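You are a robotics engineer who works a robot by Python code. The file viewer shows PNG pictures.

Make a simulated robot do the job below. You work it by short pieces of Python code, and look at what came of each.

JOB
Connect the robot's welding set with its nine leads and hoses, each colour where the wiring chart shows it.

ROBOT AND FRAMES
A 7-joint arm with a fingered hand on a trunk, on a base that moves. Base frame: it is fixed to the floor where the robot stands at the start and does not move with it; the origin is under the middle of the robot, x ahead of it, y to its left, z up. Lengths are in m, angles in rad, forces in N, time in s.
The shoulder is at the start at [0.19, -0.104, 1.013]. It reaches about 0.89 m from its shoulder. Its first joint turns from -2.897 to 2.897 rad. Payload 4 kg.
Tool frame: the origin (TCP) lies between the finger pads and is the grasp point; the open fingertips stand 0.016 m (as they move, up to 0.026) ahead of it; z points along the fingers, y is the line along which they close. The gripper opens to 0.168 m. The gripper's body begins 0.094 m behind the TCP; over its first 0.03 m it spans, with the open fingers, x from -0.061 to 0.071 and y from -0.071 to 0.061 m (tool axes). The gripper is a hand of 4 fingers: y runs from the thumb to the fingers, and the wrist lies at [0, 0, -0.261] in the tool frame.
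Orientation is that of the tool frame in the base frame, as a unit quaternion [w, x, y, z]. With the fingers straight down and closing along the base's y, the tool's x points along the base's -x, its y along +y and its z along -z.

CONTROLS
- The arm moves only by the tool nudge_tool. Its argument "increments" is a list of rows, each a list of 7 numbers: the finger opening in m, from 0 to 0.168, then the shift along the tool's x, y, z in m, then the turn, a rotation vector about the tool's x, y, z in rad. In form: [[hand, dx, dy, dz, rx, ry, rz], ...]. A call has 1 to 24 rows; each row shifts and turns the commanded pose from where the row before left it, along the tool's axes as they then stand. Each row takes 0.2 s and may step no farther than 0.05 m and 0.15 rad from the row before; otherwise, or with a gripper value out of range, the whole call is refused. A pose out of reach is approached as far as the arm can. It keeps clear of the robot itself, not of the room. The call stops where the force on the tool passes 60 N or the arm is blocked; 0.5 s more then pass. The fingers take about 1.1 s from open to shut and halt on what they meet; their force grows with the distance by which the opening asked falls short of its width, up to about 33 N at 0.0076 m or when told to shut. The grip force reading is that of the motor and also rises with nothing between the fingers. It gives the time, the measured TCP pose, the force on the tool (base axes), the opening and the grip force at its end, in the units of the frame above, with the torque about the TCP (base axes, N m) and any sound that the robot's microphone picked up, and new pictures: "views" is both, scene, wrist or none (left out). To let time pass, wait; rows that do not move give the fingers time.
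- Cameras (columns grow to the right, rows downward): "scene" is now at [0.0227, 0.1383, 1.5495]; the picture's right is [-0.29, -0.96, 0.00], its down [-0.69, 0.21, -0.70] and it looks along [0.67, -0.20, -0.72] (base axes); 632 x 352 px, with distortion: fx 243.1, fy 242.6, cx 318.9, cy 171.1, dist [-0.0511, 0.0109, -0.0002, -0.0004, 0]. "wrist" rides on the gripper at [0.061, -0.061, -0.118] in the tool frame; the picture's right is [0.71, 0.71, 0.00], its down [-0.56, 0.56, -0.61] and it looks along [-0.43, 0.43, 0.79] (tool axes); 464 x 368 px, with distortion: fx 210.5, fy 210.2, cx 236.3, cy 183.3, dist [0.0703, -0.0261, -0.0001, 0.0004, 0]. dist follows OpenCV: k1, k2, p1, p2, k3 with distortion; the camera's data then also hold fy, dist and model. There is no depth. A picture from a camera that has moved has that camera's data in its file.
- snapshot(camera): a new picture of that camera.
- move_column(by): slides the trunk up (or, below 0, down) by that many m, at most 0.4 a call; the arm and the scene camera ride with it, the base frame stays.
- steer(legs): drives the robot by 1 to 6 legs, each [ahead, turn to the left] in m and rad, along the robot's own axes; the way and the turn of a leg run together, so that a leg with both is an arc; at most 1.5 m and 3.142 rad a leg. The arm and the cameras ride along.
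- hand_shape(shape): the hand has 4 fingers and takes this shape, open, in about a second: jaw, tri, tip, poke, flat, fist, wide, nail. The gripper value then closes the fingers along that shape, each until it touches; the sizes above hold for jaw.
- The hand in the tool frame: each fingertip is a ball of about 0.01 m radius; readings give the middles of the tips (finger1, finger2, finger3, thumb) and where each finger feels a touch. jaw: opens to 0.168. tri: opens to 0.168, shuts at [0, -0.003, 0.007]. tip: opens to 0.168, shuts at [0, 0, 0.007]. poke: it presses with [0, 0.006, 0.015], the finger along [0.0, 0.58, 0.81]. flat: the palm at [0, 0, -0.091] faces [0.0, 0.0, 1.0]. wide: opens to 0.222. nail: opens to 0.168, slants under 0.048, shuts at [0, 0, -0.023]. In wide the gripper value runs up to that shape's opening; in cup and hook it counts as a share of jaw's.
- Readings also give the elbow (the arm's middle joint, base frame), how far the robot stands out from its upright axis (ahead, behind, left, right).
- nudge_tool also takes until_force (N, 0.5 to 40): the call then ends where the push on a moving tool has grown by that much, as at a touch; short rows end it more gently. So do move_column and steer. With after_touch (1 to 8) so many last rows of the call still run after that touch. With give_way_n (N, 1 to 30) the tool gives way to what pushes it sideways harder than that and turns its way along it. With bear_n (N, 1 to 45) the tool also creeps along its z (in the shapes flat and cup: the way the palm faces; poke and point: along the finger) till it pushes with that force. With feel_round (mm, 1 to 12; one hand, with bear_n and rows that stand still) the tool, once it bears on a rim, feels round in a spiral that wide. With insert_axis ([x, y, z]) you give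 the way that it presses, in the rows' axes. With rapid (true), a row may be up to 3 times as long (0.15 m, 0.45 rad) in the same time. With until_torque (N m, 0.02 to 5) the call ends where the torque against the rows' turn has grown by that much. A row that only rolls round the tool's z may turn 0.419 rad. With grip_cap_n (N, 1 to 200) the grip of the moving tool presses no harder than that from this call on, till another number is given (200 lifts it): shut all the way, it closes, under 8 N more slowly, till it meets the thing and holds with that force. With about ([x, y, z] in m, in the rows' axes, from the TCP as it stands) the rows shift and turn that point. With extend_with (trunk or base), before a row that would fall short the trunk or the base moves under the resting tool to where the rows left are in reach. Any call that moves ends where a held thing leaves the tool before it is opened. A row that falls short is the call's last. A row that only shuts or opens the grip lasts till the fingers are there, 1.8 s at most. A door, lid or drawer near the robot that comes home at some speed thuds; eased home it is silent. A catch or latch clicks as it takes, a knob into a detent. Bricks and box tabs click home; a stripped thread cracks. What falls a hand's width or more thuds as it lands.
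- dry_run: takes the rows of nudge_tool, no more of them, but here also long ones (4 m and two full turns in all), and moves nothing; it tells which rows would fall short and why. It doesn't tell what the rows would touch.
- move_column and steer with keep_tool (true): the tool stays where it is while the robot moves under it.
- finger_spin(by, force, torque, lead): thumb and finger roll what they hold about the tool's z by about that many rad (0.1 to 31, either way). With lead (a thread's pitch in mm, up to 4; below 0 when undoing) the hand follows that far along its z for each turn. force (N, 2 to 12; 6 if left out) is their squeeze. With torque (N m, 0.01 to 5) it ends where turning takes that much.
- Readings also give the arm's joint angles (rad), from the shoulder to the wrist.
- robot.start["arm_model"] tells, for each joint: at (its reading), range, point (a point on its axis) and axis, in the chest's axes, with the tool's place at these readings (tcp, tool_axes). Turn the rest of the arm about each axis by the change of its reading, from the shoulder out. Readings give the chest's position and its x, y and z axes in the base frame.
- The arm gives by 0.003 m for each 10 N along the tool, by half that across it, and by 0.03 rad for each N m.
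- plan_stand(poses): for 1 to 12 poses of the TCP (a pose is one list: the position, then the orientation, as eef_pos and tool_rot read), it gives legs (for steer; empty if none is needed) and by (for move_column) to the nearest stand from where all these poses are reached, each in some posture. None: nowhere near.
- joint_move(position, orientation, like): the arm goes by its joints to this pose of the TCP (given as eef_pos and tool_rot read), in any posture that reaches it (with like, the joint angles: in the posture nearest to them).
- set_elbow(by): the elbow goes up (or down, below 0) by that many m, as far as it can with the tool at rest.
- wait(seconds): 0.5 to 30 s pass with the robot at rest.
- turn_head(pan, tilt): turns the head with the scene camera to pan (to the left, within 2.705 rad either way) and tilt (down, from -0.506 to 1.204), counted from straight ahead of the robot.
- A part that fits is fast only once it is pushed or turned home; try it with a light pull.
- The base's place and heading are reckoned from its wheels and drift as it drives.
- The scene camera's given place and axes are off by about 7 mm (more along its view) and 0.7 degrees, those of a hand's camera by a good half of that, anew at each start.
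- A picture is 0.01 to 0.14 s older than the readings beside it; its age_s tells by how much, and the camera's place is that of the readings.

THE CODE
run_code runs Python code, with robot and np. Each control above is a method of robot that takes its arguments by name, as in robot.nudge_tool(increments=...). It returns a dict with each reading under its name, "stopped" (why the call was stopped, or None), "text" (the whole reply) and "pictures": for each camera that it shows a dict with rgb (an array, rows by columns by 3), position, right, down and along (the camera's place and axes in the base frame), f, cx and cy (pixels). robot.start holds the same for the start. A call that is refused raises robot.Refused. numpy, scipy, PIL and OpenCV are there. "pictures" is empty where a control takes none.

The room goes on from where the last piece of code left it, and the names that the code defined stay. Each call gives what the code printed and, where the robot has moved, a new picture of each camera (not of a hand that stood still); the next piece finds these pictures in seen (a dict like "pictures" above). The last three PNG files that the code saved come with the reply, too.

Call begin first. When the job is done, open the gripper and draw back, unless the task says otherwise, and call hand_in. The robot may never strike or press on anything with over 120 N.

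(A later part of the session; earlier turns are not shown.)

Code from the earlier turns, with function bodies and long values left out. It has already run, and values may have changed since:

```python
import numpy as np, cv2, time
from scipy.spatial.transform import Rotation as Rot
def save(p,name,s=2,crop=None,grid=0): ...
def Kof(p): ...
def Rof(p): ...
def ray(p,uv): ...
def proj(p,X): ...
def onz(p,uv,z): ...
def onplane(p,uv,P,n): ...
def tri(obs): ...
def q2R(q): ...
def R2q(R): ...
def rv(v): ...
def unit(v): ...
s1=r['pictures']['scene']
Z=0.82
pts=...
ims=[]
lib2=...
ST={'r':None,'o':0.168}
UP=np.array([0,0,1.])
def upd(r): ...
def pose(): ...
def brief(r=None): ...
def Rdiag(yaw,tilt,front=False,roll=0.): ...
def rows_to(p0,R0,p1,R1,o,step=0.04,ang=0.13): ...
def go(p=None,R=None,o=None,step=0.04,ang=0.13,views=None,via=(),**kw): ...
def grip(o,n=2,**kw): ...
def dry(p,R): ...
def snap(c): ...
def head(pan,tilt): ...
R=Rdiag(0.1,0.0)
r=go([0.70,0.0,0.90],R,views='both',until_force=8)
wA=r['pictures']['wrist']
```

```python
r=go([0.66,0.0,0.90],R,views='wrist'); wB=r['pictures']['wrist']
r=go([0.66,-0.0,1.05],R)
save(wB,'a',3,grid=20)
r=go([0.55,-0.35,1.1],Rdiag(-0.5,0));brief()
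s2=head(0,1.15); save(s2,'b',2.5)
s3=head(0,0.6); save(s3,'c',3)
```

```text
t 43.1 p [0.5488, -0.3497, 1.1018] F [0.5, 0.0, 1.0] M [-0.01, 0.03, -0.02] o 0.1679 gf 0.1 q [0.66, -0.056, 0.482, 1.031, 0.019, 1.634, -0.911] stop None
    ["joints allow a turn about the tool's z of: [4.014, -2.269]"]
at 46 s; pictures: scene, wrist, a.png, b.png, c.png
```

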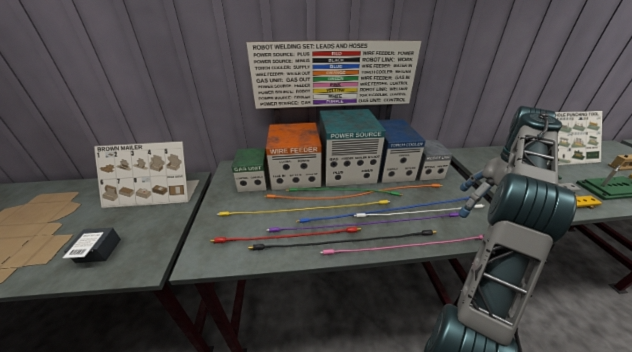

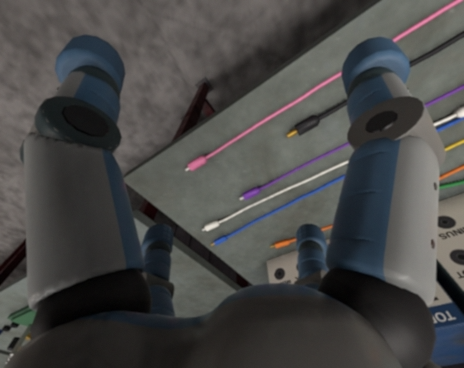

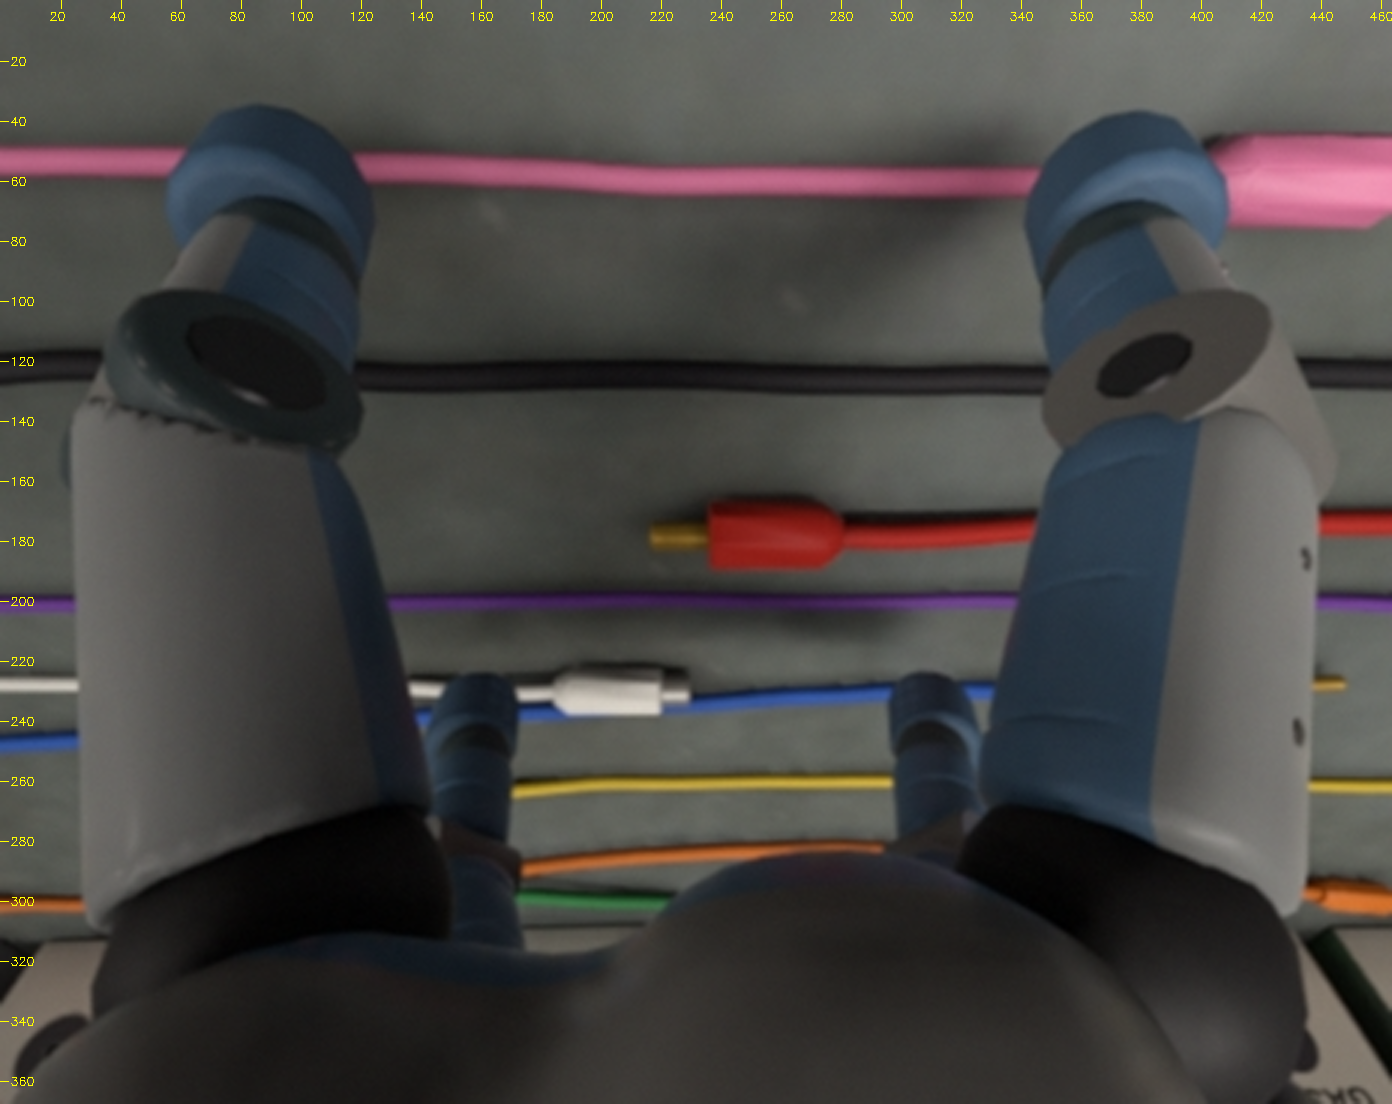

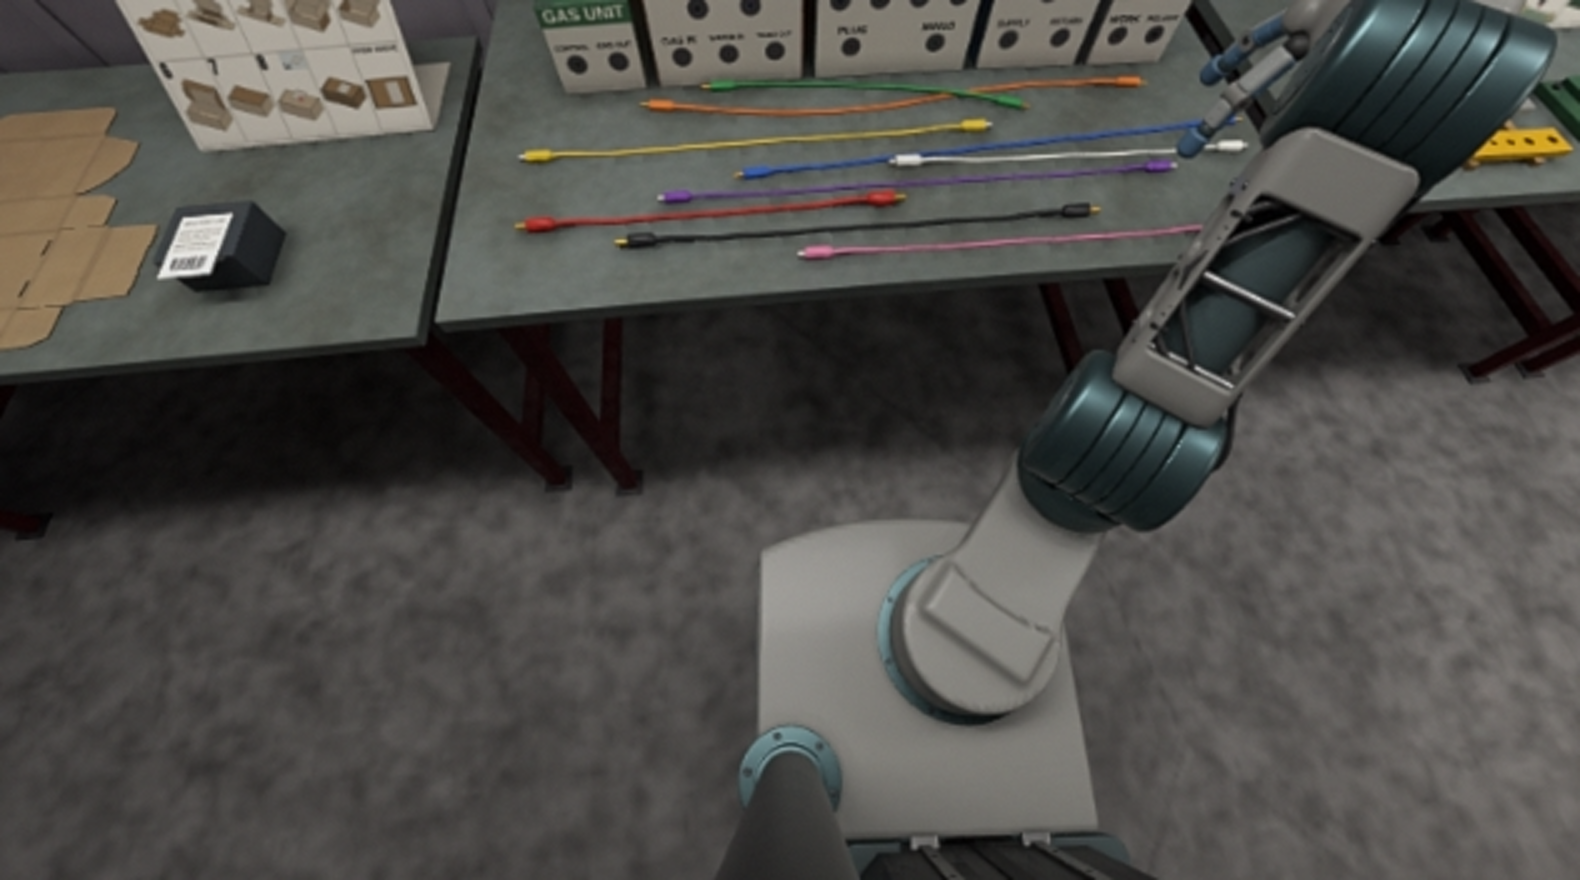

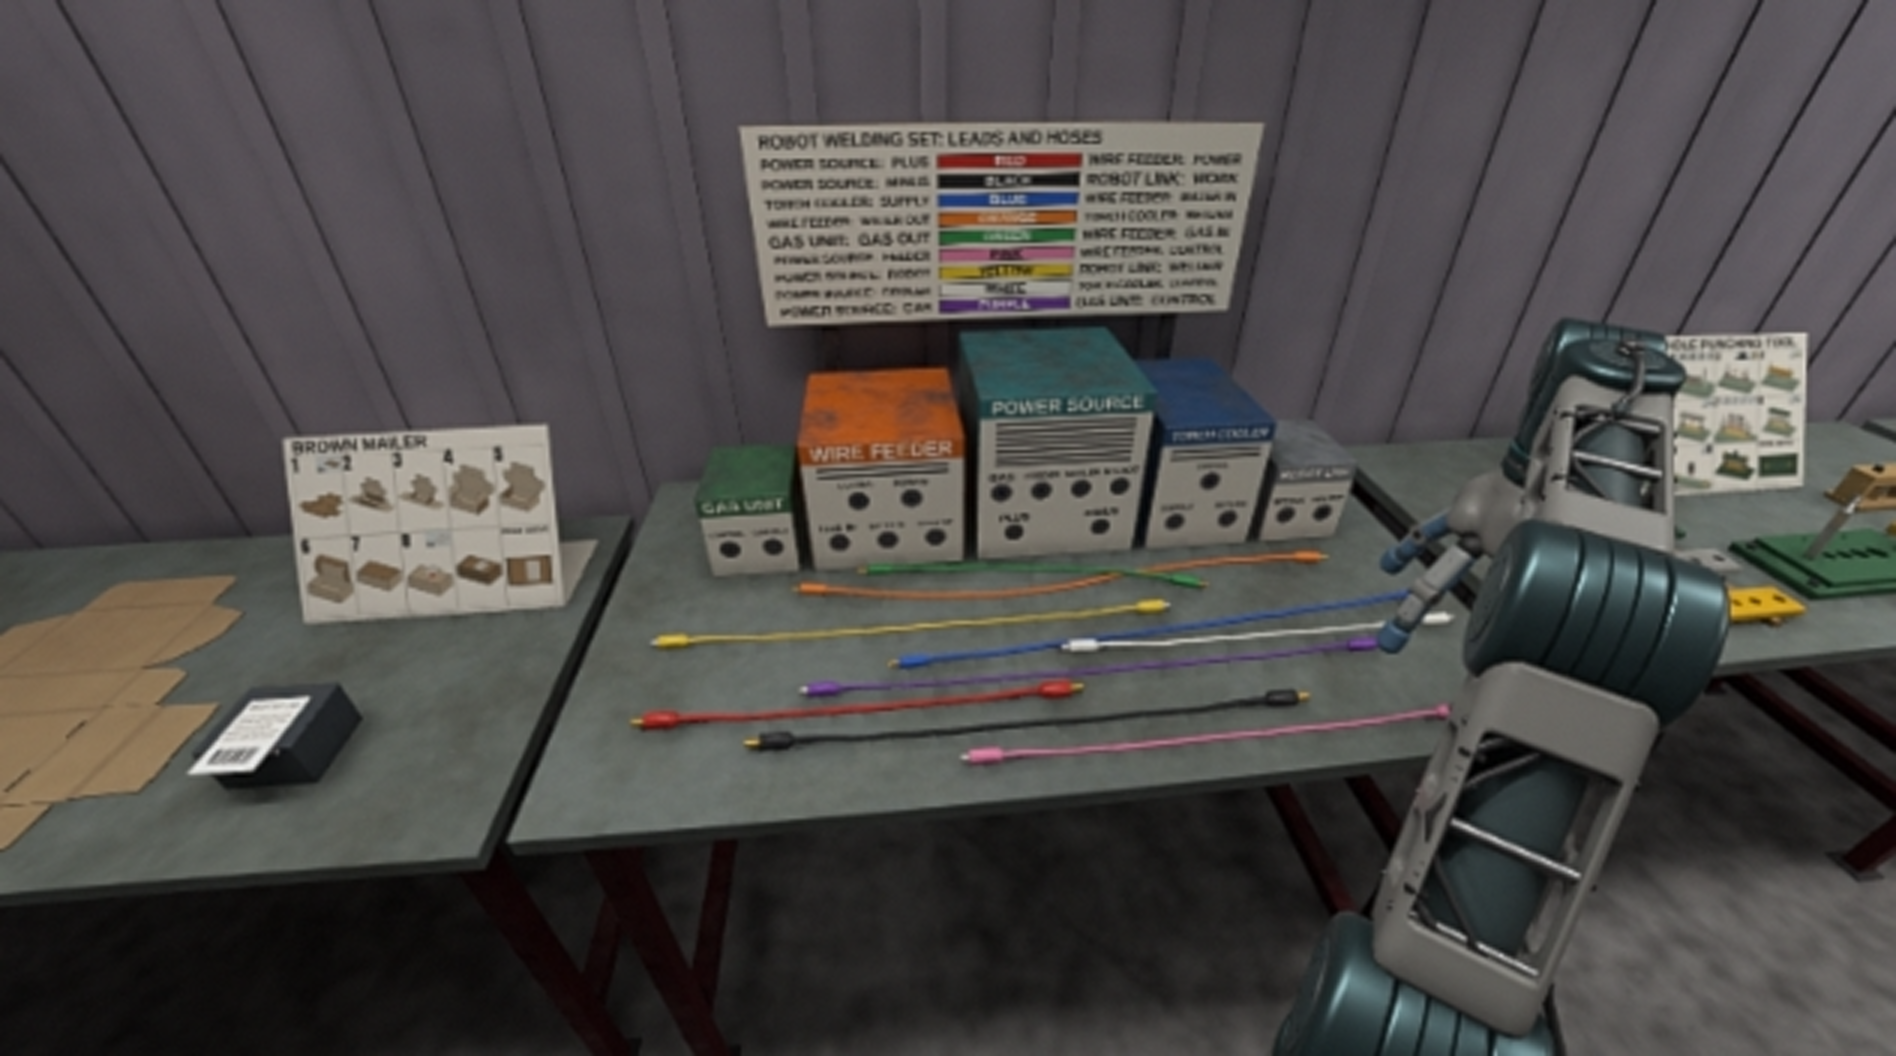

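```python
for z in (0.8,0.88): print(onz(s2,(762/2.5,553/2.5),z),onz(s2,(900/2.5,520/2.5),z))
print(tri([(wA,(242,136.5)),(wB,(236,178.5))]),tri([(wA,(219,136.5)),(wB,(216,178.5))]),tri([(wA,(295,136.5)),(wB,(281,178))]))
print(tri([(wA,(222,203)),(wB,(220,230))]),tri([(wA,(233,203.5)),(wB,(229.5,230))]),tri([(wA,(181,203)),(wB,(183,230))]))
r=upd(robot.steer(legs=[[0,-0.25],[0.21,0],[0,0.357]])); print(r['text'])
s4=head(0,0.6); save(s4,'a',3)
```

```text
[0.1609 0.2048 0.8   ] [0.2012 0.037  0.8   ]
[0.1434 0.2002 0.88  ] [0.1793 0.0509 0.88  ]
(array([0.6852, 0.002 , 0.8659]), [array([1.1, 0.2]), array([-0.9, -0.1])]) (array([ 0.6874, -0.0158,  0.8653]), [array([1.1, 0.1]), array([-1., -0.])]) (array([0.6812, 0.0425, 0.8656]), [array([0.4, 0.1]), array([-0.4, -0.1])])
(array([ 0.7599, -0.0089,  0.8637]), [array([1. , 0.1]), array([-0.9, -0. ])]) (array([0.7614, 0.0021, 0.8617]), [array([0.7, 0.1]), array([-0.6, -0.1])]) (array([ 0.7655, -0.0499,  0.8621]), [array([ 1. , -0.1]), array([-0.9,  0.1])])
t: 49.8
eef_pos: [0.7961, -0.3355, 1.1002]
tool_rot: [-0.001, 0.549, 0.836, 0.0]
ft_force: [0.1, 0.9, 0.0]
moment: [0.01, 0.0, 0.0]
opening: 0.1679
gripper_force: 0.1
shape: jaw
fingertips: [[0.0929, -0.0005, 0.0063], [-0.0006, 0.0938, 0.0068], [-0.0931, 0.0, 0.0066], [0.0003, -0.0934, 0.0072]]
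joint angles: [0.658, -0.051, 0.476, 1.042, -0.005, 1.627, -0.89]
elbow: [0.5472, -0.2028, 1.311]
trunk travel left (down, up): [-0.577, 0.013]
robot x, y, heading: [0.2094, -0.0527, 0.118]
stands out: [0.653, 0.262, 0.267, 0.453]
chest position: [0.2082, -0.0529, 1.0934]
chest axes: [[0.9929, 0.1189, 0.0001], [-0.1189, 0.9929, 0.0001], [0.0, -0.0001, 1.0]]
head pan, tilt: [-0.002, 0.602]
at 51 s; pictures: scene, wrist, a.png
```

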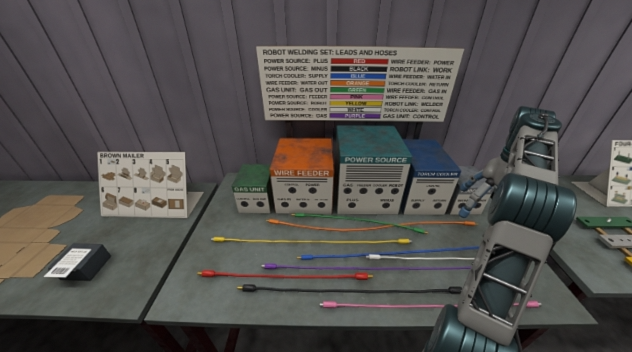

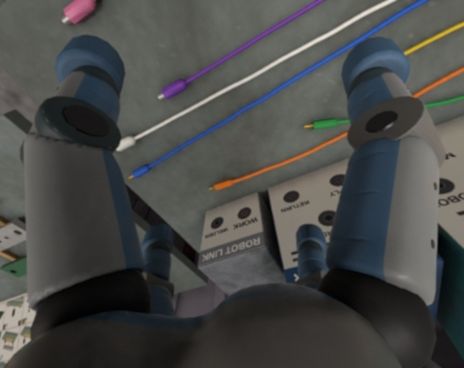

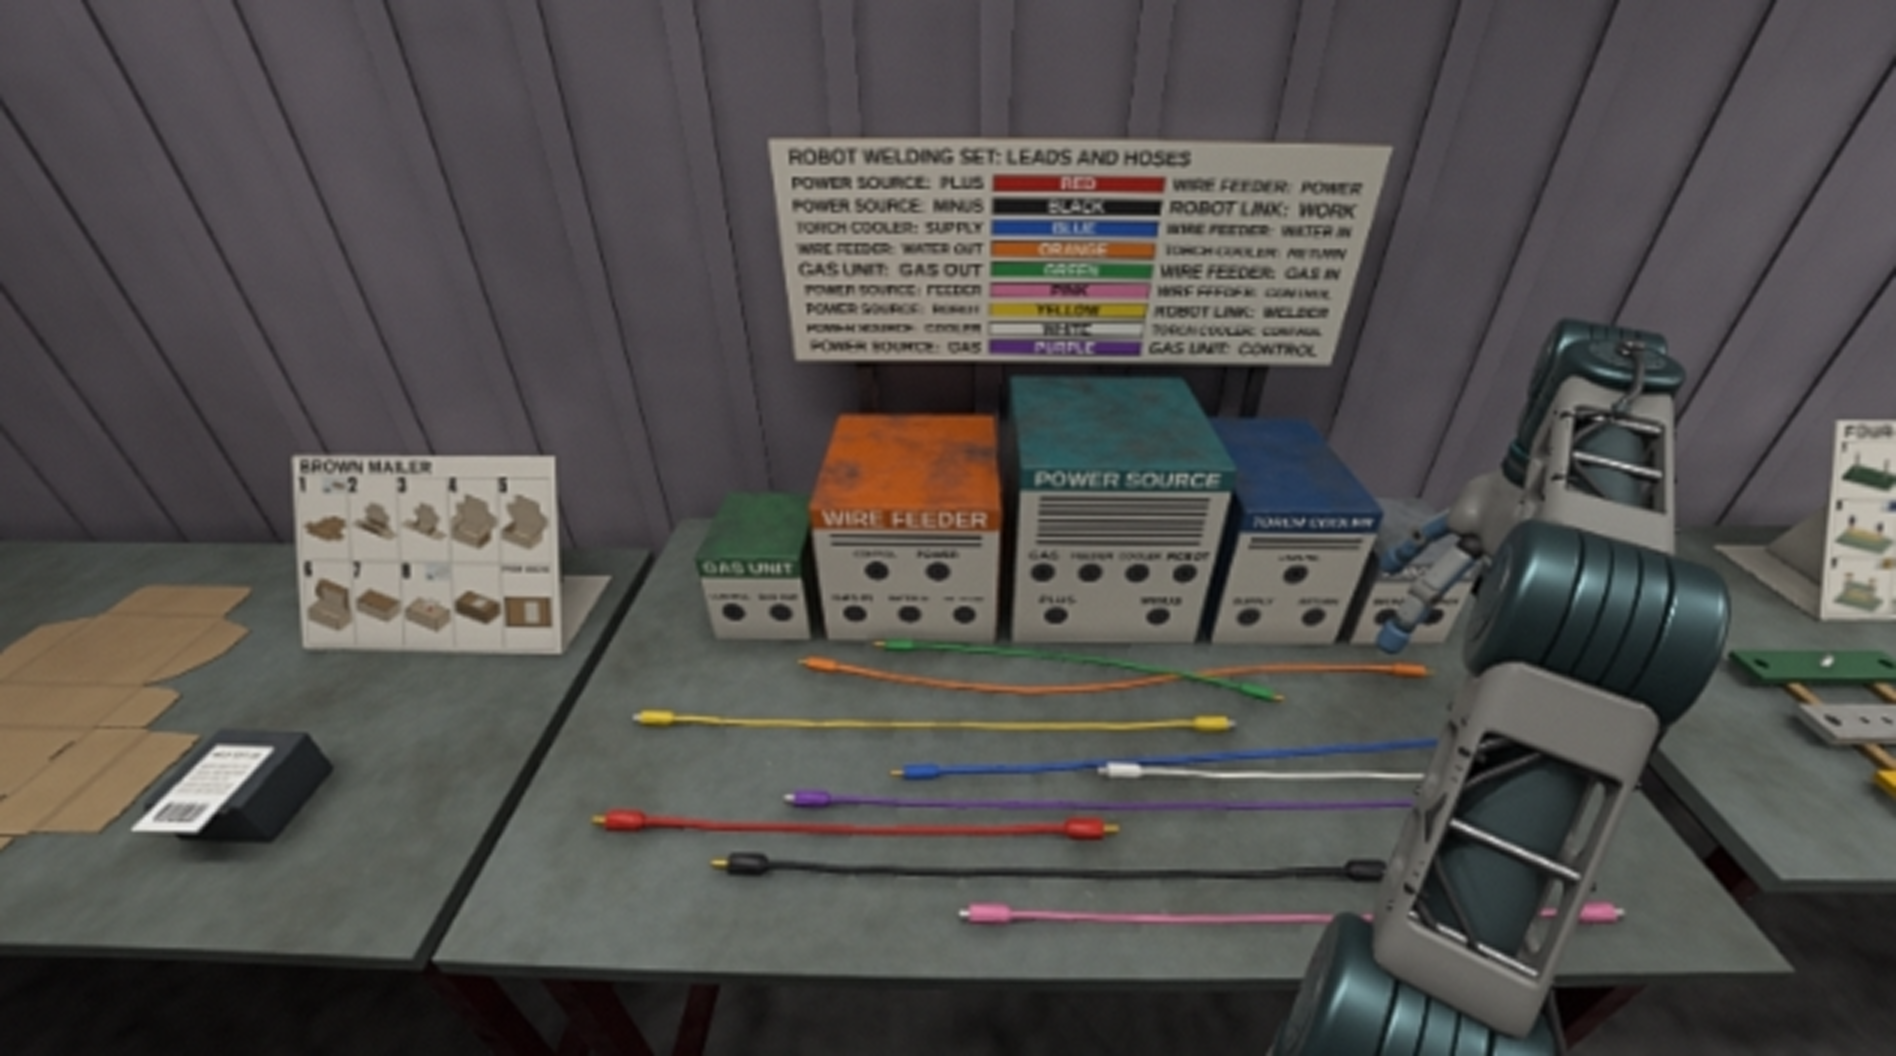

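```python
Z=0.852
def U3(v): return ((v[0]+.5)/3-.5,(v[1]+.5)/3-.5)
B=[onz(s4,U3(v),Z) for v in [(715,638),(808,639),(826,639),(995,640),(1014,641),(1196,641),(1214,642),(1335,642),(1353,642),(1443,642)]]
B=np.array(B);print(B)
k=np.polyfit(B[:,1],B[:,0],1);print(k)
YAW=-np.arctan(k[0]); N=np.array([np.cos(YAW),np.sin(YAW),0]); V=np.array([-np.sin(YAW),np.cos(YAW),0]); O=np.array([k[1],0,0])
def W(u,v,z): return O+N*u+V*v+UP*z
def T(p): p=np.array(p)-O; return np.array([p@N,p@V,p[2]])
sk={'GU_CONTROL':(733,611),'GU_GASOUT':(780,612),'WF_CONTROL':(876,570),'WF_POWER':(938,571),'WF_GASIN':(854,613),'WF_WATERIN':(909,614),'WF_WATEROUT':(964,614),'PS_GAS':(1042,572),'PS_FEEDER':(1089,572),'PS_COOLER':(1137,573),'PS_ROBOT':(1184,573),'PS_PLUS':(1055,615),'PS_MINUS':(1157,616),'TC_CONTROL':(1295,574),'TC_SUPPLY':(1248,617),'TC_RETURN':(1313,617),'RL_WORK':(1386,617),'RL_WELDER':(1432,617)}
S0={k:onplane(s4,U3(v),O,N) for k,v in sk.items()}
for k,v in S0.items(): print(k,T(v))
print('edge',T(onz(s4,U3((437,961)),Z)),T(onz(s4,U3((1790,968)),Z)), 'robot',T([0.2094,-0.0527,0]))
R=Rdiag(YAW,0.55)
print(dry(W(-0.14,-0.3,1.0),R))
r=go(W(-0.16,-0.3,1.05),R);brief()
r=go(W(-0.13,-0.3,0.99),R,views='both',until_force=8);brief()
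save(r['pictures']['wrist'],'a',3,grid=20)
```

```text
[[ 0.9148  0.5369  0.852 ]
 [ 0.9292  0.4069  0.852 ]
 [ 0.9322  0.382   0.852 ]
 [ 0.9584  0.1485  0.852 ]
 [ 0.9595  0.1222  0.852 ]
 [ 0.9881 -0.1297  0.852 ]
 [ 0.9888 -0.1545  0.852 ]
 [ 1.0072 -0.3247  0.852 ]
 [ 1.0099 -0.3503  0.852 ]
 [ 1.0235 -0.4794  0.852 ]]
[-0.1066  0.9728]
GU_CONTROL [-0.      0.5057  0.9025]
GU_GASOUT [-0.      0.4415  0.9017]
WF_CONTROL [-0.      0.3063  0.9762]
WF_POWER [0.     0.2263 0.9754]
WF_GASIN [0.     0.341  0.9013]
WF_WATERIN [-0.      0.2666  0.9004]
WF_WATEROUT [-0.      0.1924  0.9013]
PS_GAS [-0.      0.0923  0.975 ]
PS_FEEDER [-0.      0.0317  0.9755]
PS_COOLER [ 0.     -0.0305  0.9743]
PS_ROBOT [ 0.     -0.0915  0.9747]
PS_PLUS [-0.      0.0698  0.9006]
PS_MINUS [-0.     -0.0682  0.8998]
TC_CONTROL [-0.     -0.2371  0.9738]
TC_SUPPLY [-0.     -0.1925  0.8985]
TC_RETURN [-0.     -0.282   0.8988]
RL_WORK [-0.     -0.3837  0.8989]
RL_WELDER [-0.     -0.4484  0.8989]
edge [-0.4356  0.682   0.852 ] [-0.4345 -0.5852  0.852 ] robot [-0.7647  0.0285  0.    ]
would fall short: row 2 (row 2: joint 4, 5 at its end (1 is at the shoulder); short by 0.033 m and 0.192 rad; another posture of the arm reaches the last pose; with extend_with the robot looks for a place from which the rows are in reach)
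fingertips at the last pose, as now bent (base frame): [[0.805, -0.253, 0.96], [0.917, -0.24, 1.029], [0.931, -0.372, 1.028], [0.819, -0.384, 0.959]]
  off by [-0.0113 -0.0041  0.0123] 0.169
t 52.5 p [0.8342, -0.3194, 1.0623] F [0.5, 0.5, -0.1] M [-0.03, 0.0, 0.02] o 0.1679 gf 0.1 q [1.496, -1.279, 1.134, 0.01, 1.478, 1.632, -2.339] stop None
    ['out of reach, approached as far as the arm can: row 5 (row 5: joint 4, 5 at its end (1 is at the shoulder); short by 0.005 m and 0.052 rad)', "joints allow a turn about the tool's z of: [5.236, -0.698]"]
  off by [-0.0409 -0.0058  0.0739] 0.176
t 53.0 p [0.8345, -0.3179, 1.0639] F [0.5, -0.1, -0.2] M [0.0, 0.01, 0.0] o 0.1679 gf 0.1 q [1.489, -1.272, 1.121, 0.033, 1.468, 1.63, -2.33] stop None
    ['out of reach, approached as far as the arm can: row 1 (row 1: joint 4, 5 at its end (1 is at the shoulder); short by 0.029 m and 0.07 rad)', "joints allow a turn about the tool's z of: [5.236, -0.698]"]
at 53 s; pictures: scene, wrist, a.png
```

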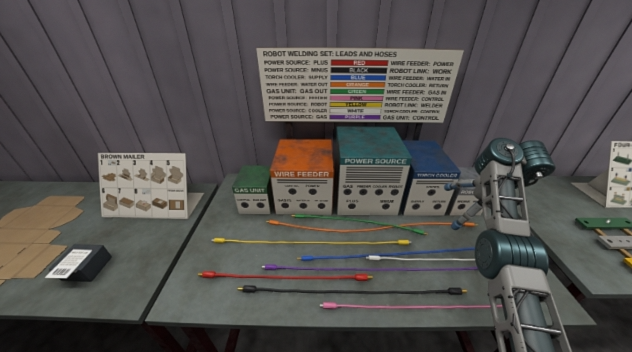

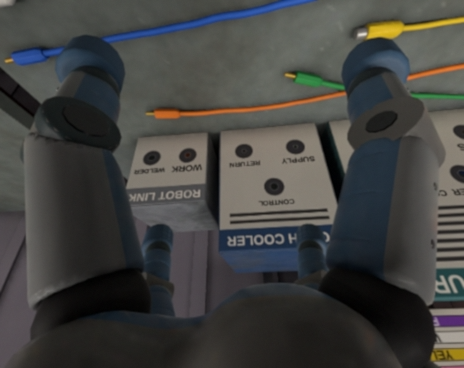

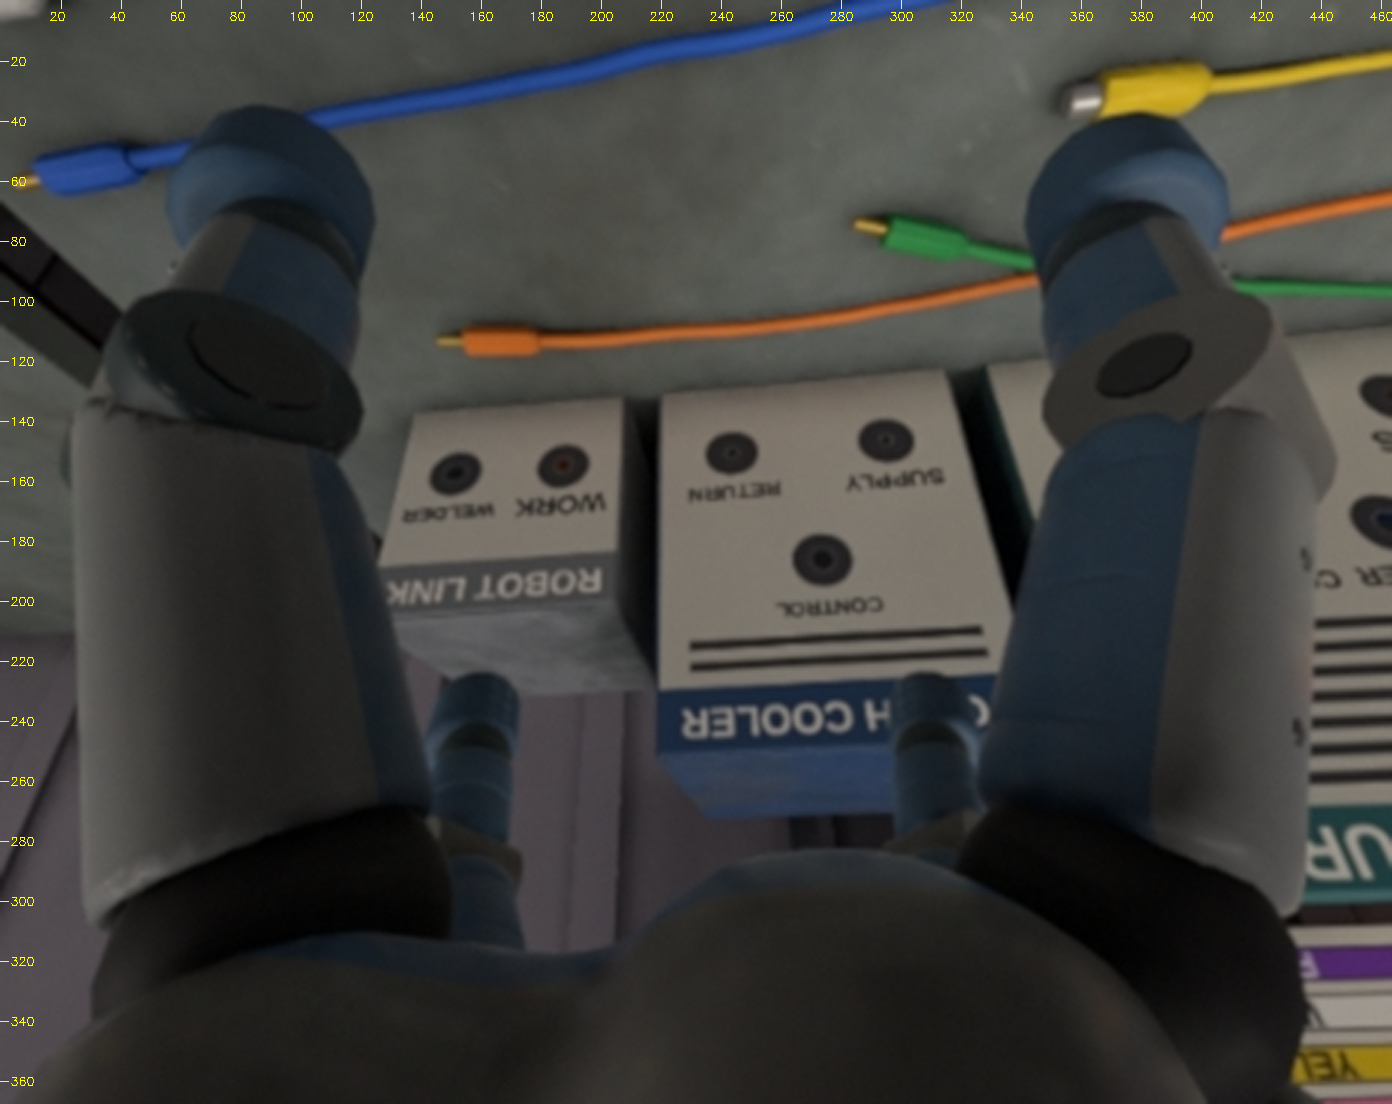

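```python
lib3 = r'''
AM=robot.start['arm_model']
Q0=np.array(AM['at']);QR=np.array(AM['range']);PT=np.array(AM['point']);AX=np.array([unit(a) for a in AM['axis']])
TR0=np.array(AM['tool_axes']).T;TP0=np.array(AM['tcp'])
def chest():
    r=ST['r']; return np.array(r['chest position'],float),np.array(r['chest axes'],float).T
def _rod(a,t):
    K=np.array([[0,-a[2],a[1]],[a[2],0,-a[0]],[-a[1],a[0],0]]); return np.eye(3)+np.sin(t)*K+(1-np.cos(t))*K@K
def fk(q,ch=None,full=False):
    t,R=ch or chest(); t=t.copy(); pts=[];axs=[]
    for i in range(7):
        pts.append(R@PT[i]+t);axs.append(R@AX[i])
        Ri=_rod(AX[i],q[i]-Q0[i]); t=t+R@(PT[i]-Ri@PT[i]); R=R@Ri
    p,Rt=R@TP0+t,R@TR0
    return (p,Rt,np.array(pts),np.array(axs)) if full else (p,Rt)
QM=np.array([0,0,0.3,1.3,0,0.3,0]); QW=np.array([.25,.3,.4,.8,.9,.45,.1])
def ik(p,R,q0,ch=None,it=80,null=0.3):
    q=np.array(q0,float).copy()
    for k in range(it):
        pp,RR,pts,axs=fk(q,ch,True)
        e=np.r_[p-pp,0.3*Rot.from_matrix(R@RR.T).as_rotvec()]
        J=np.vstack([np.cross(axs,pp-pts).T,0.3*axs.T])
        Ji=J.T@np.linalg.inv(J@J.T+1e-4*np.eye(6))
        mid=QR.mean(1);h=(QR[:,1]-QR[:,0])/2
        g=-((q-mid)/h)**3
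        dq=Ji@e
        if k<it-15:
            nv=np.linalg.svd(J)[2][-1]; dq=dq+null*nv*(nv@g)
        m=np.abs(dq).max()
        if m>0.3:dq*=0.3/m
        q=np.clip(q+dq,QR[:,0],QR[:,1])
    pp,RR=fk(q,ch)
    err=np.linalg.norm(p-pp)+0.3*np.linalg.norm(Rot.from_matrix(R@RR.T).as_rotvec())
    return q,err,np.minimum(q-QR[:,0],QR[:,1]-q).min()
def iks(p,R,ch=None):
    out=[]
    for a,b in [(1.0,-1.2),(-1.0,1.2),(0,0)]:
        for c in (-1.5,1.5):
            q,e,m=ik(np.array(p,float),R,[a,b,0.4,1.2,0,1.0,c],ch,it=50)
            if e<0.001 and not any(np.abs(q-x[0]).max()<0.3 for x in out): out.append((q,m))
    return sorted(out,key=lambda x:-x[1])
def qnow(): return np.array(ST['r']['joint angles'],float)
def jmove(p,R,like=None):
    k={} if like is None else {'like':[float(x) for x in like]}
    return upd(robot.joint_move(position=[float(x) for x in p],orientation=R2q(R),**k))
'''
open('lib3.py','w').write(lib3); exec(lib3)
print(fk(qnow())[0],pose()[0]); print(fk(qnow())[1]-pose()[1])
c0=chest()
for du in (0,0.12):
  ch=(c0[0]+N*du,c0[1])
  for tilt in (0.35,0.7):
    print('du',du,'tilt',tilt)
    for v in (-0.45,-0.28,0,0.27,0.5):
        s=iks(W(-0.04,v,0.905),Rdiag(YAW,tilt),ch)
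        print('  ',v,[(np.round(q,2).tolist(),round(m,2)) for q,m in s[:2]])
```

```text
[ 0.8344 -0.3208  1.0643] [ 0.8345 -0.3179  1.0639]
[[-0.0014 -0.0009 -0.0007]
 [-0.0011  0.0012  0.0003]
 [ 0.0002 -0.0008 -0.0003]]
du 0 tilt 0.35
   -0.45 []
   -0.28 [([0.47, 0.08, 0.84, 1.21, -0.25, 0.77, -1.12], np.float64(1.18)), ([0.81, -0.37, 0.88, 1.14, -0.2, 0.8, -1.04], np.float64(1.1))]
   0 [([-0.49, 0.77, 0.66, 1.52, -0.11, 0.62, -0.97], np.float64(1.05)), ([0.61, -0.76, 0.66, 1.52, 0.07, 0.61, -0.67], np.float64(1.04))]
   0.27 [([-0.79, 0.53, 0.79, 1.3, 0.12, 0.71, -0.61], np.float64(1.27)), ([0.11, -0.7, 0.83, 1.23, 0.27, 0.77, -0.41], np.float64(1.19))]
   0.5 []
du 0 tilt 0.7
   -0.45 [([0.85, -0.01, 1.17, 0.77, -0.61, 0.59, -1.11], np.float64(0.73))]
   -0.28 [([1.03, -0.58, 0.76, 1.54, -0.28, 0.19, -1.07], np.float64(1.03)), ([-0.01, 0.87, 0.83, 1.42, -0.53, 0.33, -1.3], np.float64(0.93))]
   0 [([-0.61, 1.0, 0.58, 1.87, -0.24, 0.03, -1.07], np.float64(0.7)), ([0.74, -0.98, 0.57, 1.87, 0.16, 0.01, -0.6], np.float64(0.69))]
   0.27 [([0.19, -0.94, 0.73, 1.6, 0.47, 0.23, -0.28], np.float64(0.97)), ([-0.96, 0.69, 0.67, 1.69, 0.18, 0.1, -0.58], np.float64(0.88))]
   0.5 [([-0.71, -0.13, 1.13, 0.84, 0.61, 0.57, -0.43], np.float64(0.8))]
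du 0.12 tilt 0.35
   -0.45 [([1.02, -0.21, 0.9, 1.09, -0.38, 0.86, -1.26], np.float64(1.06)), ([0.55, 0.43, 0.94, 1.04, -0.47, 0.91, -1.34], np.float64(0.99))]
   -0.28 [([-0.02, 0.91, 0.61, 1.61, -0.34, 0.66, -1.42], np.float64(0.96)), ([1.08, -0.62, 0.55, 1.72, -0.17, 0.55, -1.11], np.float64(0.85))]
   0 [([-0.67, 1.1, 0.38, 2.0, -0.15, 0.44, -1.12], np.float64(0.57)), ([0.82, -1.09, 0.37, 2.0, 0.11, 0.43, -0.56], np.float64(0.56))]
   0.27 [([0.21, -1.01, 0.53, 1.75, 0.3, 0.59, -0.18], np.float64(0.81)), ([-1.03, 0.76, 0.47, 1.85, 0.11, 0.49, -0.57], np.float64(0.72))]
   0.5 [([-1.0, 0.22, 0.88, 1.14, 0.37, 0.84, -0.31], np.float64(1.09)), ([-0.73, -0.14, 0.86, 1.17, 0.41, 0.84, -0.24], np.float64(1.06))]
du 0.12 tilt 0.7
   -0.45 [([1.24, -0.35, 0.83, 1.43, -0.55, 0.34, -1.33], np.float64(0.92)), ([0.86, 0.18, 0.8, 1.49, -0.63, 0.36, -1.43], np.float64(0.84))]
   -0.28 [([-0.02, 1.13, 0.61, 1.86, -0.63, 0.25, -1.59], np.float64(0.7)), ([1.29, -0.79, 0.52, 1.97, -0.31, 0.01, -1.17], np.float64(0.6))]
   0 [([-0.85, 1.47, 0.4, 2.21, -0.38, -0.06, -1.3], np.float64(0.36)), ([1.01, -1.43, 0.38, 2.22, 0.28, -0.11, -0.41], np.float64(0.34))]
   0.27 [([0.22, -1.24, 0.52, 2.01, 0.59, 0.16, 0.01], np.float64(0.56)), ([-1.25, 0.98, 0.45, 2.09, 0.19, -0.08, -0.55], np.float64(0.48))]
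   0.5 [([-1.19, 0.34, 0.81, 1.47, 0.54, 0.32, -0.24], np.float64(0.92)), ([-0.82, -0.18, 0.78, 1.52, 0.62, 0.35, -0.13], np.float64(0.84))]
at 53 s; pictures: none, as the robot has not moved
```

```python
p=W(-0.3,-0.05,1.15);R=Rdiag(YAW,0.3)
s=iks(p,R);print(s)
q=[x for x in s if x[0][0]>0][0][0]
r=jmove(p,R,q);brief()
r=upd(robot.steer(legs=[[0.08,0]]));print(r['robot x, y, heading'],r['stopped'])
ST['o']=0.0
r=grip(0.0,3);print(r['text'])
# hand side-on near the head
p=W(-0.40,0.12,1.28);R=Rdiag(YAW+1.3,0.9)
print(iks(p,R)); print(dry(p,R))
```

```text
[(array([ 0.7943, -1.0705, -0.3982,  1.9415,  0.3172,  1.2969, -0.8144]), np.float64(0.62414653206634)), (array([ 0.3565, -0.0512, -0.548 ,  2.0442, -0.3831,  1.3411, -0.6911]), np.float64(0.5214664741962252)), (array([-0.2012,  1.1261, -0.3683,  1.9161, -0.973 ,  1.2842, -0.7213]), np.float64(0.4930703007195274))]
t 56.2 p [0.6806, -0.0818, 1.1504] F [-0.2, -0.3, -0.8] M [0.03, 0.0, -0.01] o 0.1679 gf 0.1 q [0.782, -1.045, -0.408, 1.948, 0.309, 1.297, -0.819] stop None
[0.2854, -0.0445, 0.115] None
t: 63.4
eef_pos: [0.7596, -0.0724, 1.1494]
tool_rot: [0.135, 0.329, 0.932, 0.065]
ft_force: [0.5, -0.2, 1.2]
mean force: [-0.03, 0.03, -0.05]
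moment: [0.01, -0.01, -0.01]
opening: 0.0063
gripper_force: 0.1
shape: jaw
fingertips: [[0.015, 0.0003, 0.0074], [-0.0005, 0.016, 0.0071], [-0.0149, 0.0, 0.0073], [-0.0005, -0.01, 0.0071]]
joint angles: [0.782, -1.045, -0.407, 1.944, 0.305, 1.3, -0.817]
elbow: [0.4113, -0.1652, 1.3541]
joints allow a turn about the tool's z of: [3.84, -2.094]
trunk travel left (down, up): [-0.583, 0.007]
robot x, y, heading: [0.2852, -0.0445, 0.115]
stands out: [0.508, 0.262, 0.267, 0.267]
chest position: [0.2873, -0.0432, 1.0982]
chest axes: [[0.993, 0.1182, 0.0], [-0.1182, 0.993, 0.0], [0.0, 0.0, 1.0]]
head pan, tilt: [-0.002, 0.602]
[]
would fall short: row 4 (row 4: joint 5 at its end (1 is at the shoulder); short by 0.032 m and 0.175 rad; another posture of the arm reaches the last pose; with extend_with the robot looks for a place from which the rows are in reach)
fingertips at the last pose, as now bent (base frame): [[0.552, 0.078, 1.268], [0.552, 0.091, 1.285], [0.573, 0.087, 1.284], [0.568, 0.077, 1.271]]
at 63 s; pictures: scene, wrist
```

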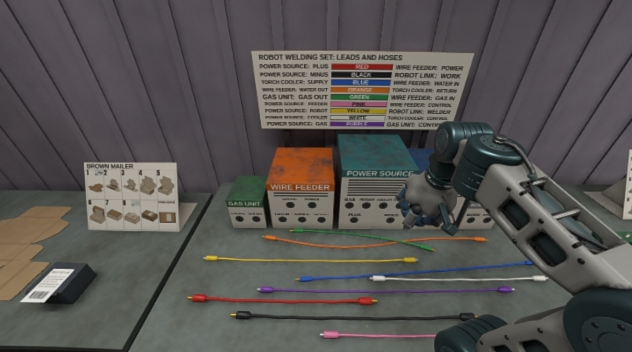

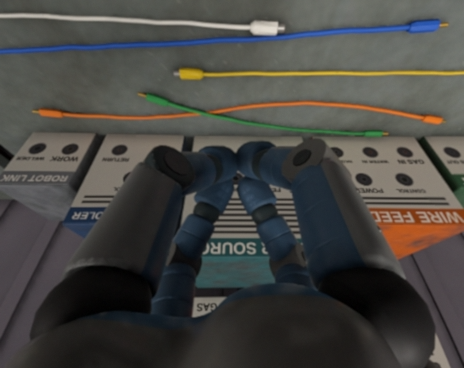

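```python
for (u,v,z,yaw,tilt) in [(-0.35,0.2,1.25,1.2,0.9),(-0.3,0.25,1.3,1.2,1.2),(-0.3,0.3,1.3,1.3,1.4),(-0.35,0.3,1.35,1.3,1.5),(-0.35,0.15,1.35,1.3,1.5)]:
    print(u,v,z,iks(W(u,v,z),Rdiag(YAW+yaw,tilt,True))[:2])
print(T(seen['scene']['position']))
```

```text
-0.35 0.2 1.25 [(array([ 0.9811, -1.4369, -0.5506,  1.9843, -0.8161,  0.7688,  2.4835]), np.float64(0.5184472969085072))]
-0.3 0.25 1.3 [(array([ 0.9018, -1.3383, -0.4854,  2.0126, -0.7634,  0.4023,  2.3884]), np.float64(0.5530729407161714))]
-0.3 0.3 1.3 [(array([ 0.6903, -1.1446, -0.4986,  2.211 , -0.8205,  0.0747,  2.2512]), np.float64(0.35464950789632077))]
-0.35 0.3 1.35 [(array([ 0.7985, -1.5324, -0.596 ,  2.1777, -0.5534,  0.0614,  2.3504]), np.float64(0.3879686058498928))]
-0.35 0.15 1.35 []
[-0.6534  0.1932  1.5732]
at 63 s; pictures: none, as the robot has not moved
```

```python
p=W(-0.35,0.3,1.35);R=Rdiag(YAW+1.3,1.5,True)
r=jmove(W(-0.3,0.1,1.25),Rdiag(YAW+0.6,0.8,True),[0.9,-1.3,-0.4,1.9,-0.5,0.7,2.3]);brief()
r=go(p,R);brief()
r=grip(0.04,3)
sH=head(0.1,0.65)
def tips(r=None):
    r=r or ST['r']; return np.array(r['eef_pos'])+np.array(r['fingertips'])@q2R(r['tool_rot']).T
print(proj(sH,tips()),proj(sH,pose()[0]))
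save(sH,'a',6,crop=(230,90,500,290),grid=10)
```

```text
t 67.4 p [0.6635, 0.0678, 1.2496] F [0.5, -0.6, 0.5] M [-0.03, 0.0, -0.01] o 0.0003 gf 33.0 q [0.579, -0.838, -0.923, 2.063, -0.618, 1.162, 2.704] stop None
t 69.4 p [0.5928, 0.2603, 1.3506] F [0.3, -0.5, -0.2] M [0.03, 0.01, 0.02] o 0.0003 gf 33.2 q [0.527, -1.089, -0.77, 2.258, -0.735, 0.136, 2.412] stop None
    ["joints allow a turn about the tool's z of: [0.524, -5.411]"]
[[278.9073 142.3298]
 [282.7153 163.5955]
 [269.8481 177.5991]
 [264.5525 155.3499]] [278.1729 160.7396]
at 72 s; pictures: scene, wrist, a.png
```

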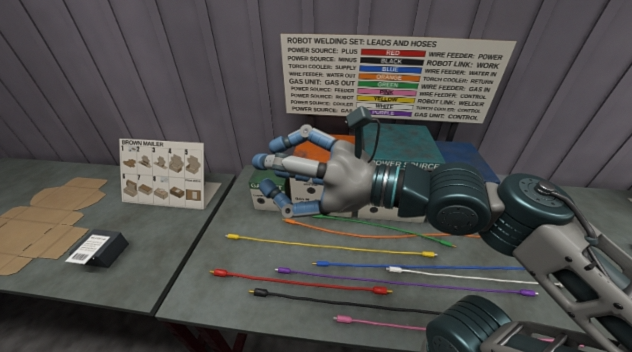

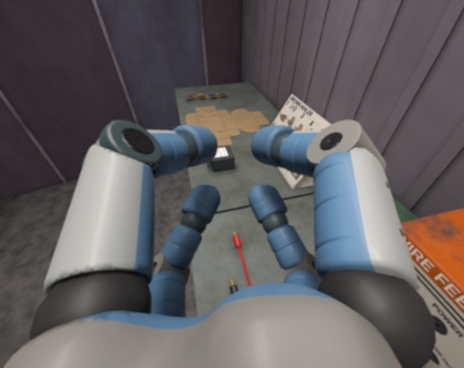

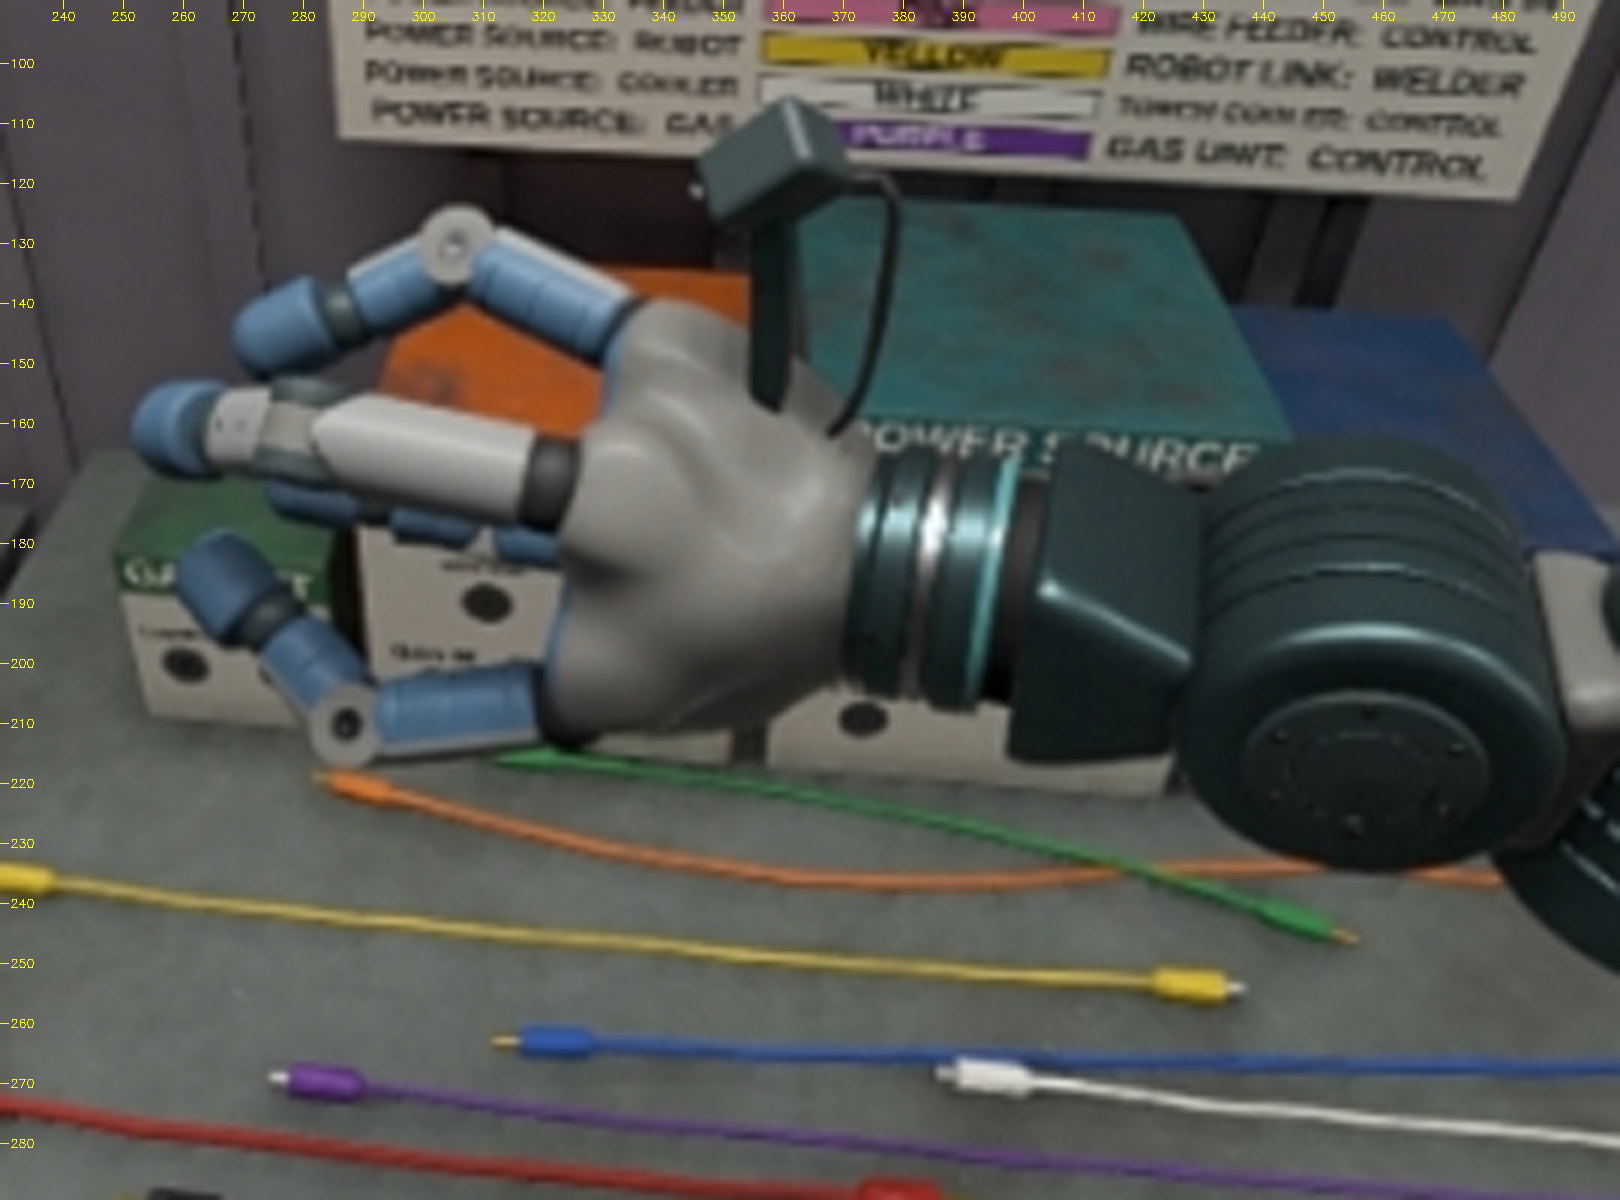

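```python
r=grip(0.168)
r=go(W(-0.25,0.2,1.12),Rdiag(YAW+0.3,0.8,True));brief()
CAL=[]
def shot(lst=None):
    r=upd(robot.wait(seconds=0.5)); p=snap('wrist'); p['eef']=np.array(r['eef_pos']);p['Rt']=q2R(r['tool_rot']);p['tips']=np.array(r['fingertips']);p['q']=qnow();p['ch']=chest()
    if lst is not None: lst.append(p)
    return p
r=go(W(-0.13,0.27,1.02),Rdiag(YAW,0.9,True));brief(); p=shot(CAL)
r=go(W(-0.10,0.27,0.97),Rdiag(YAW,1.0,True),until_force=6);brief(); p=shot(CAL)
save(p,'a',3,grid=20)
for p in CAL: print((p['position']-p['eef'])@p['Rt'], p['Rt'].T@Rof(p))
```

```text
t 76.3 p [0.7043, 0.1702, 1.121] F [0.1, 0.0, 0.1] M [0.0, 0.02, 0.01] o 0.1683 gf 0.1 q [0.721, -2.217, -0.241, 2.189, 0.935, 0.583, 2.78] stop None
    ["joints allow a turn about the tool's z of: [0.175, -5.76]"]
t 77.7 p [0.8179, 0.2555, 1.0194] F [0.3, -0.5, 0.6] M [0.02, 0.01, 0.02] o 0.1683 gf 0.1 q [0.782, -2.032, 0.539, 1.67, 0.923, 0.368, 3.012] stop None
    ["joints allow a turn about the tool's z of: [0.0, -6.109]"]
t 80.9 p [0.8436, 0.257, 0.9697] F [0.4, 0.4, -0.4] M [0.0, -0.02, 0.0] o 0.1683 gf 0.0 q [1.028, -2.206, 0.833, 1.447, 0.932, 0.208, 3.021] stop None
    ["joints allow a turn about the tool's z of: [0.0, -6.283]"]
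[ 0.0612 -0.061  -0.1185] [[ 0.7094 -0.5553 -0.434 ]
 [ 0.7049  0.5608  0.4342]
 [ 0.0023 -0.6139  0.7894]]
[ 0.0593 -0.0619 -0.1192] [[ 0.7055 -0.5592 -0.4353]
 [ 0.7087  0.5556  0.435 ]
 [-0.0015 -0.6154  0.7883]]
at 81 s; pictures: scene, wrist, a.png
```

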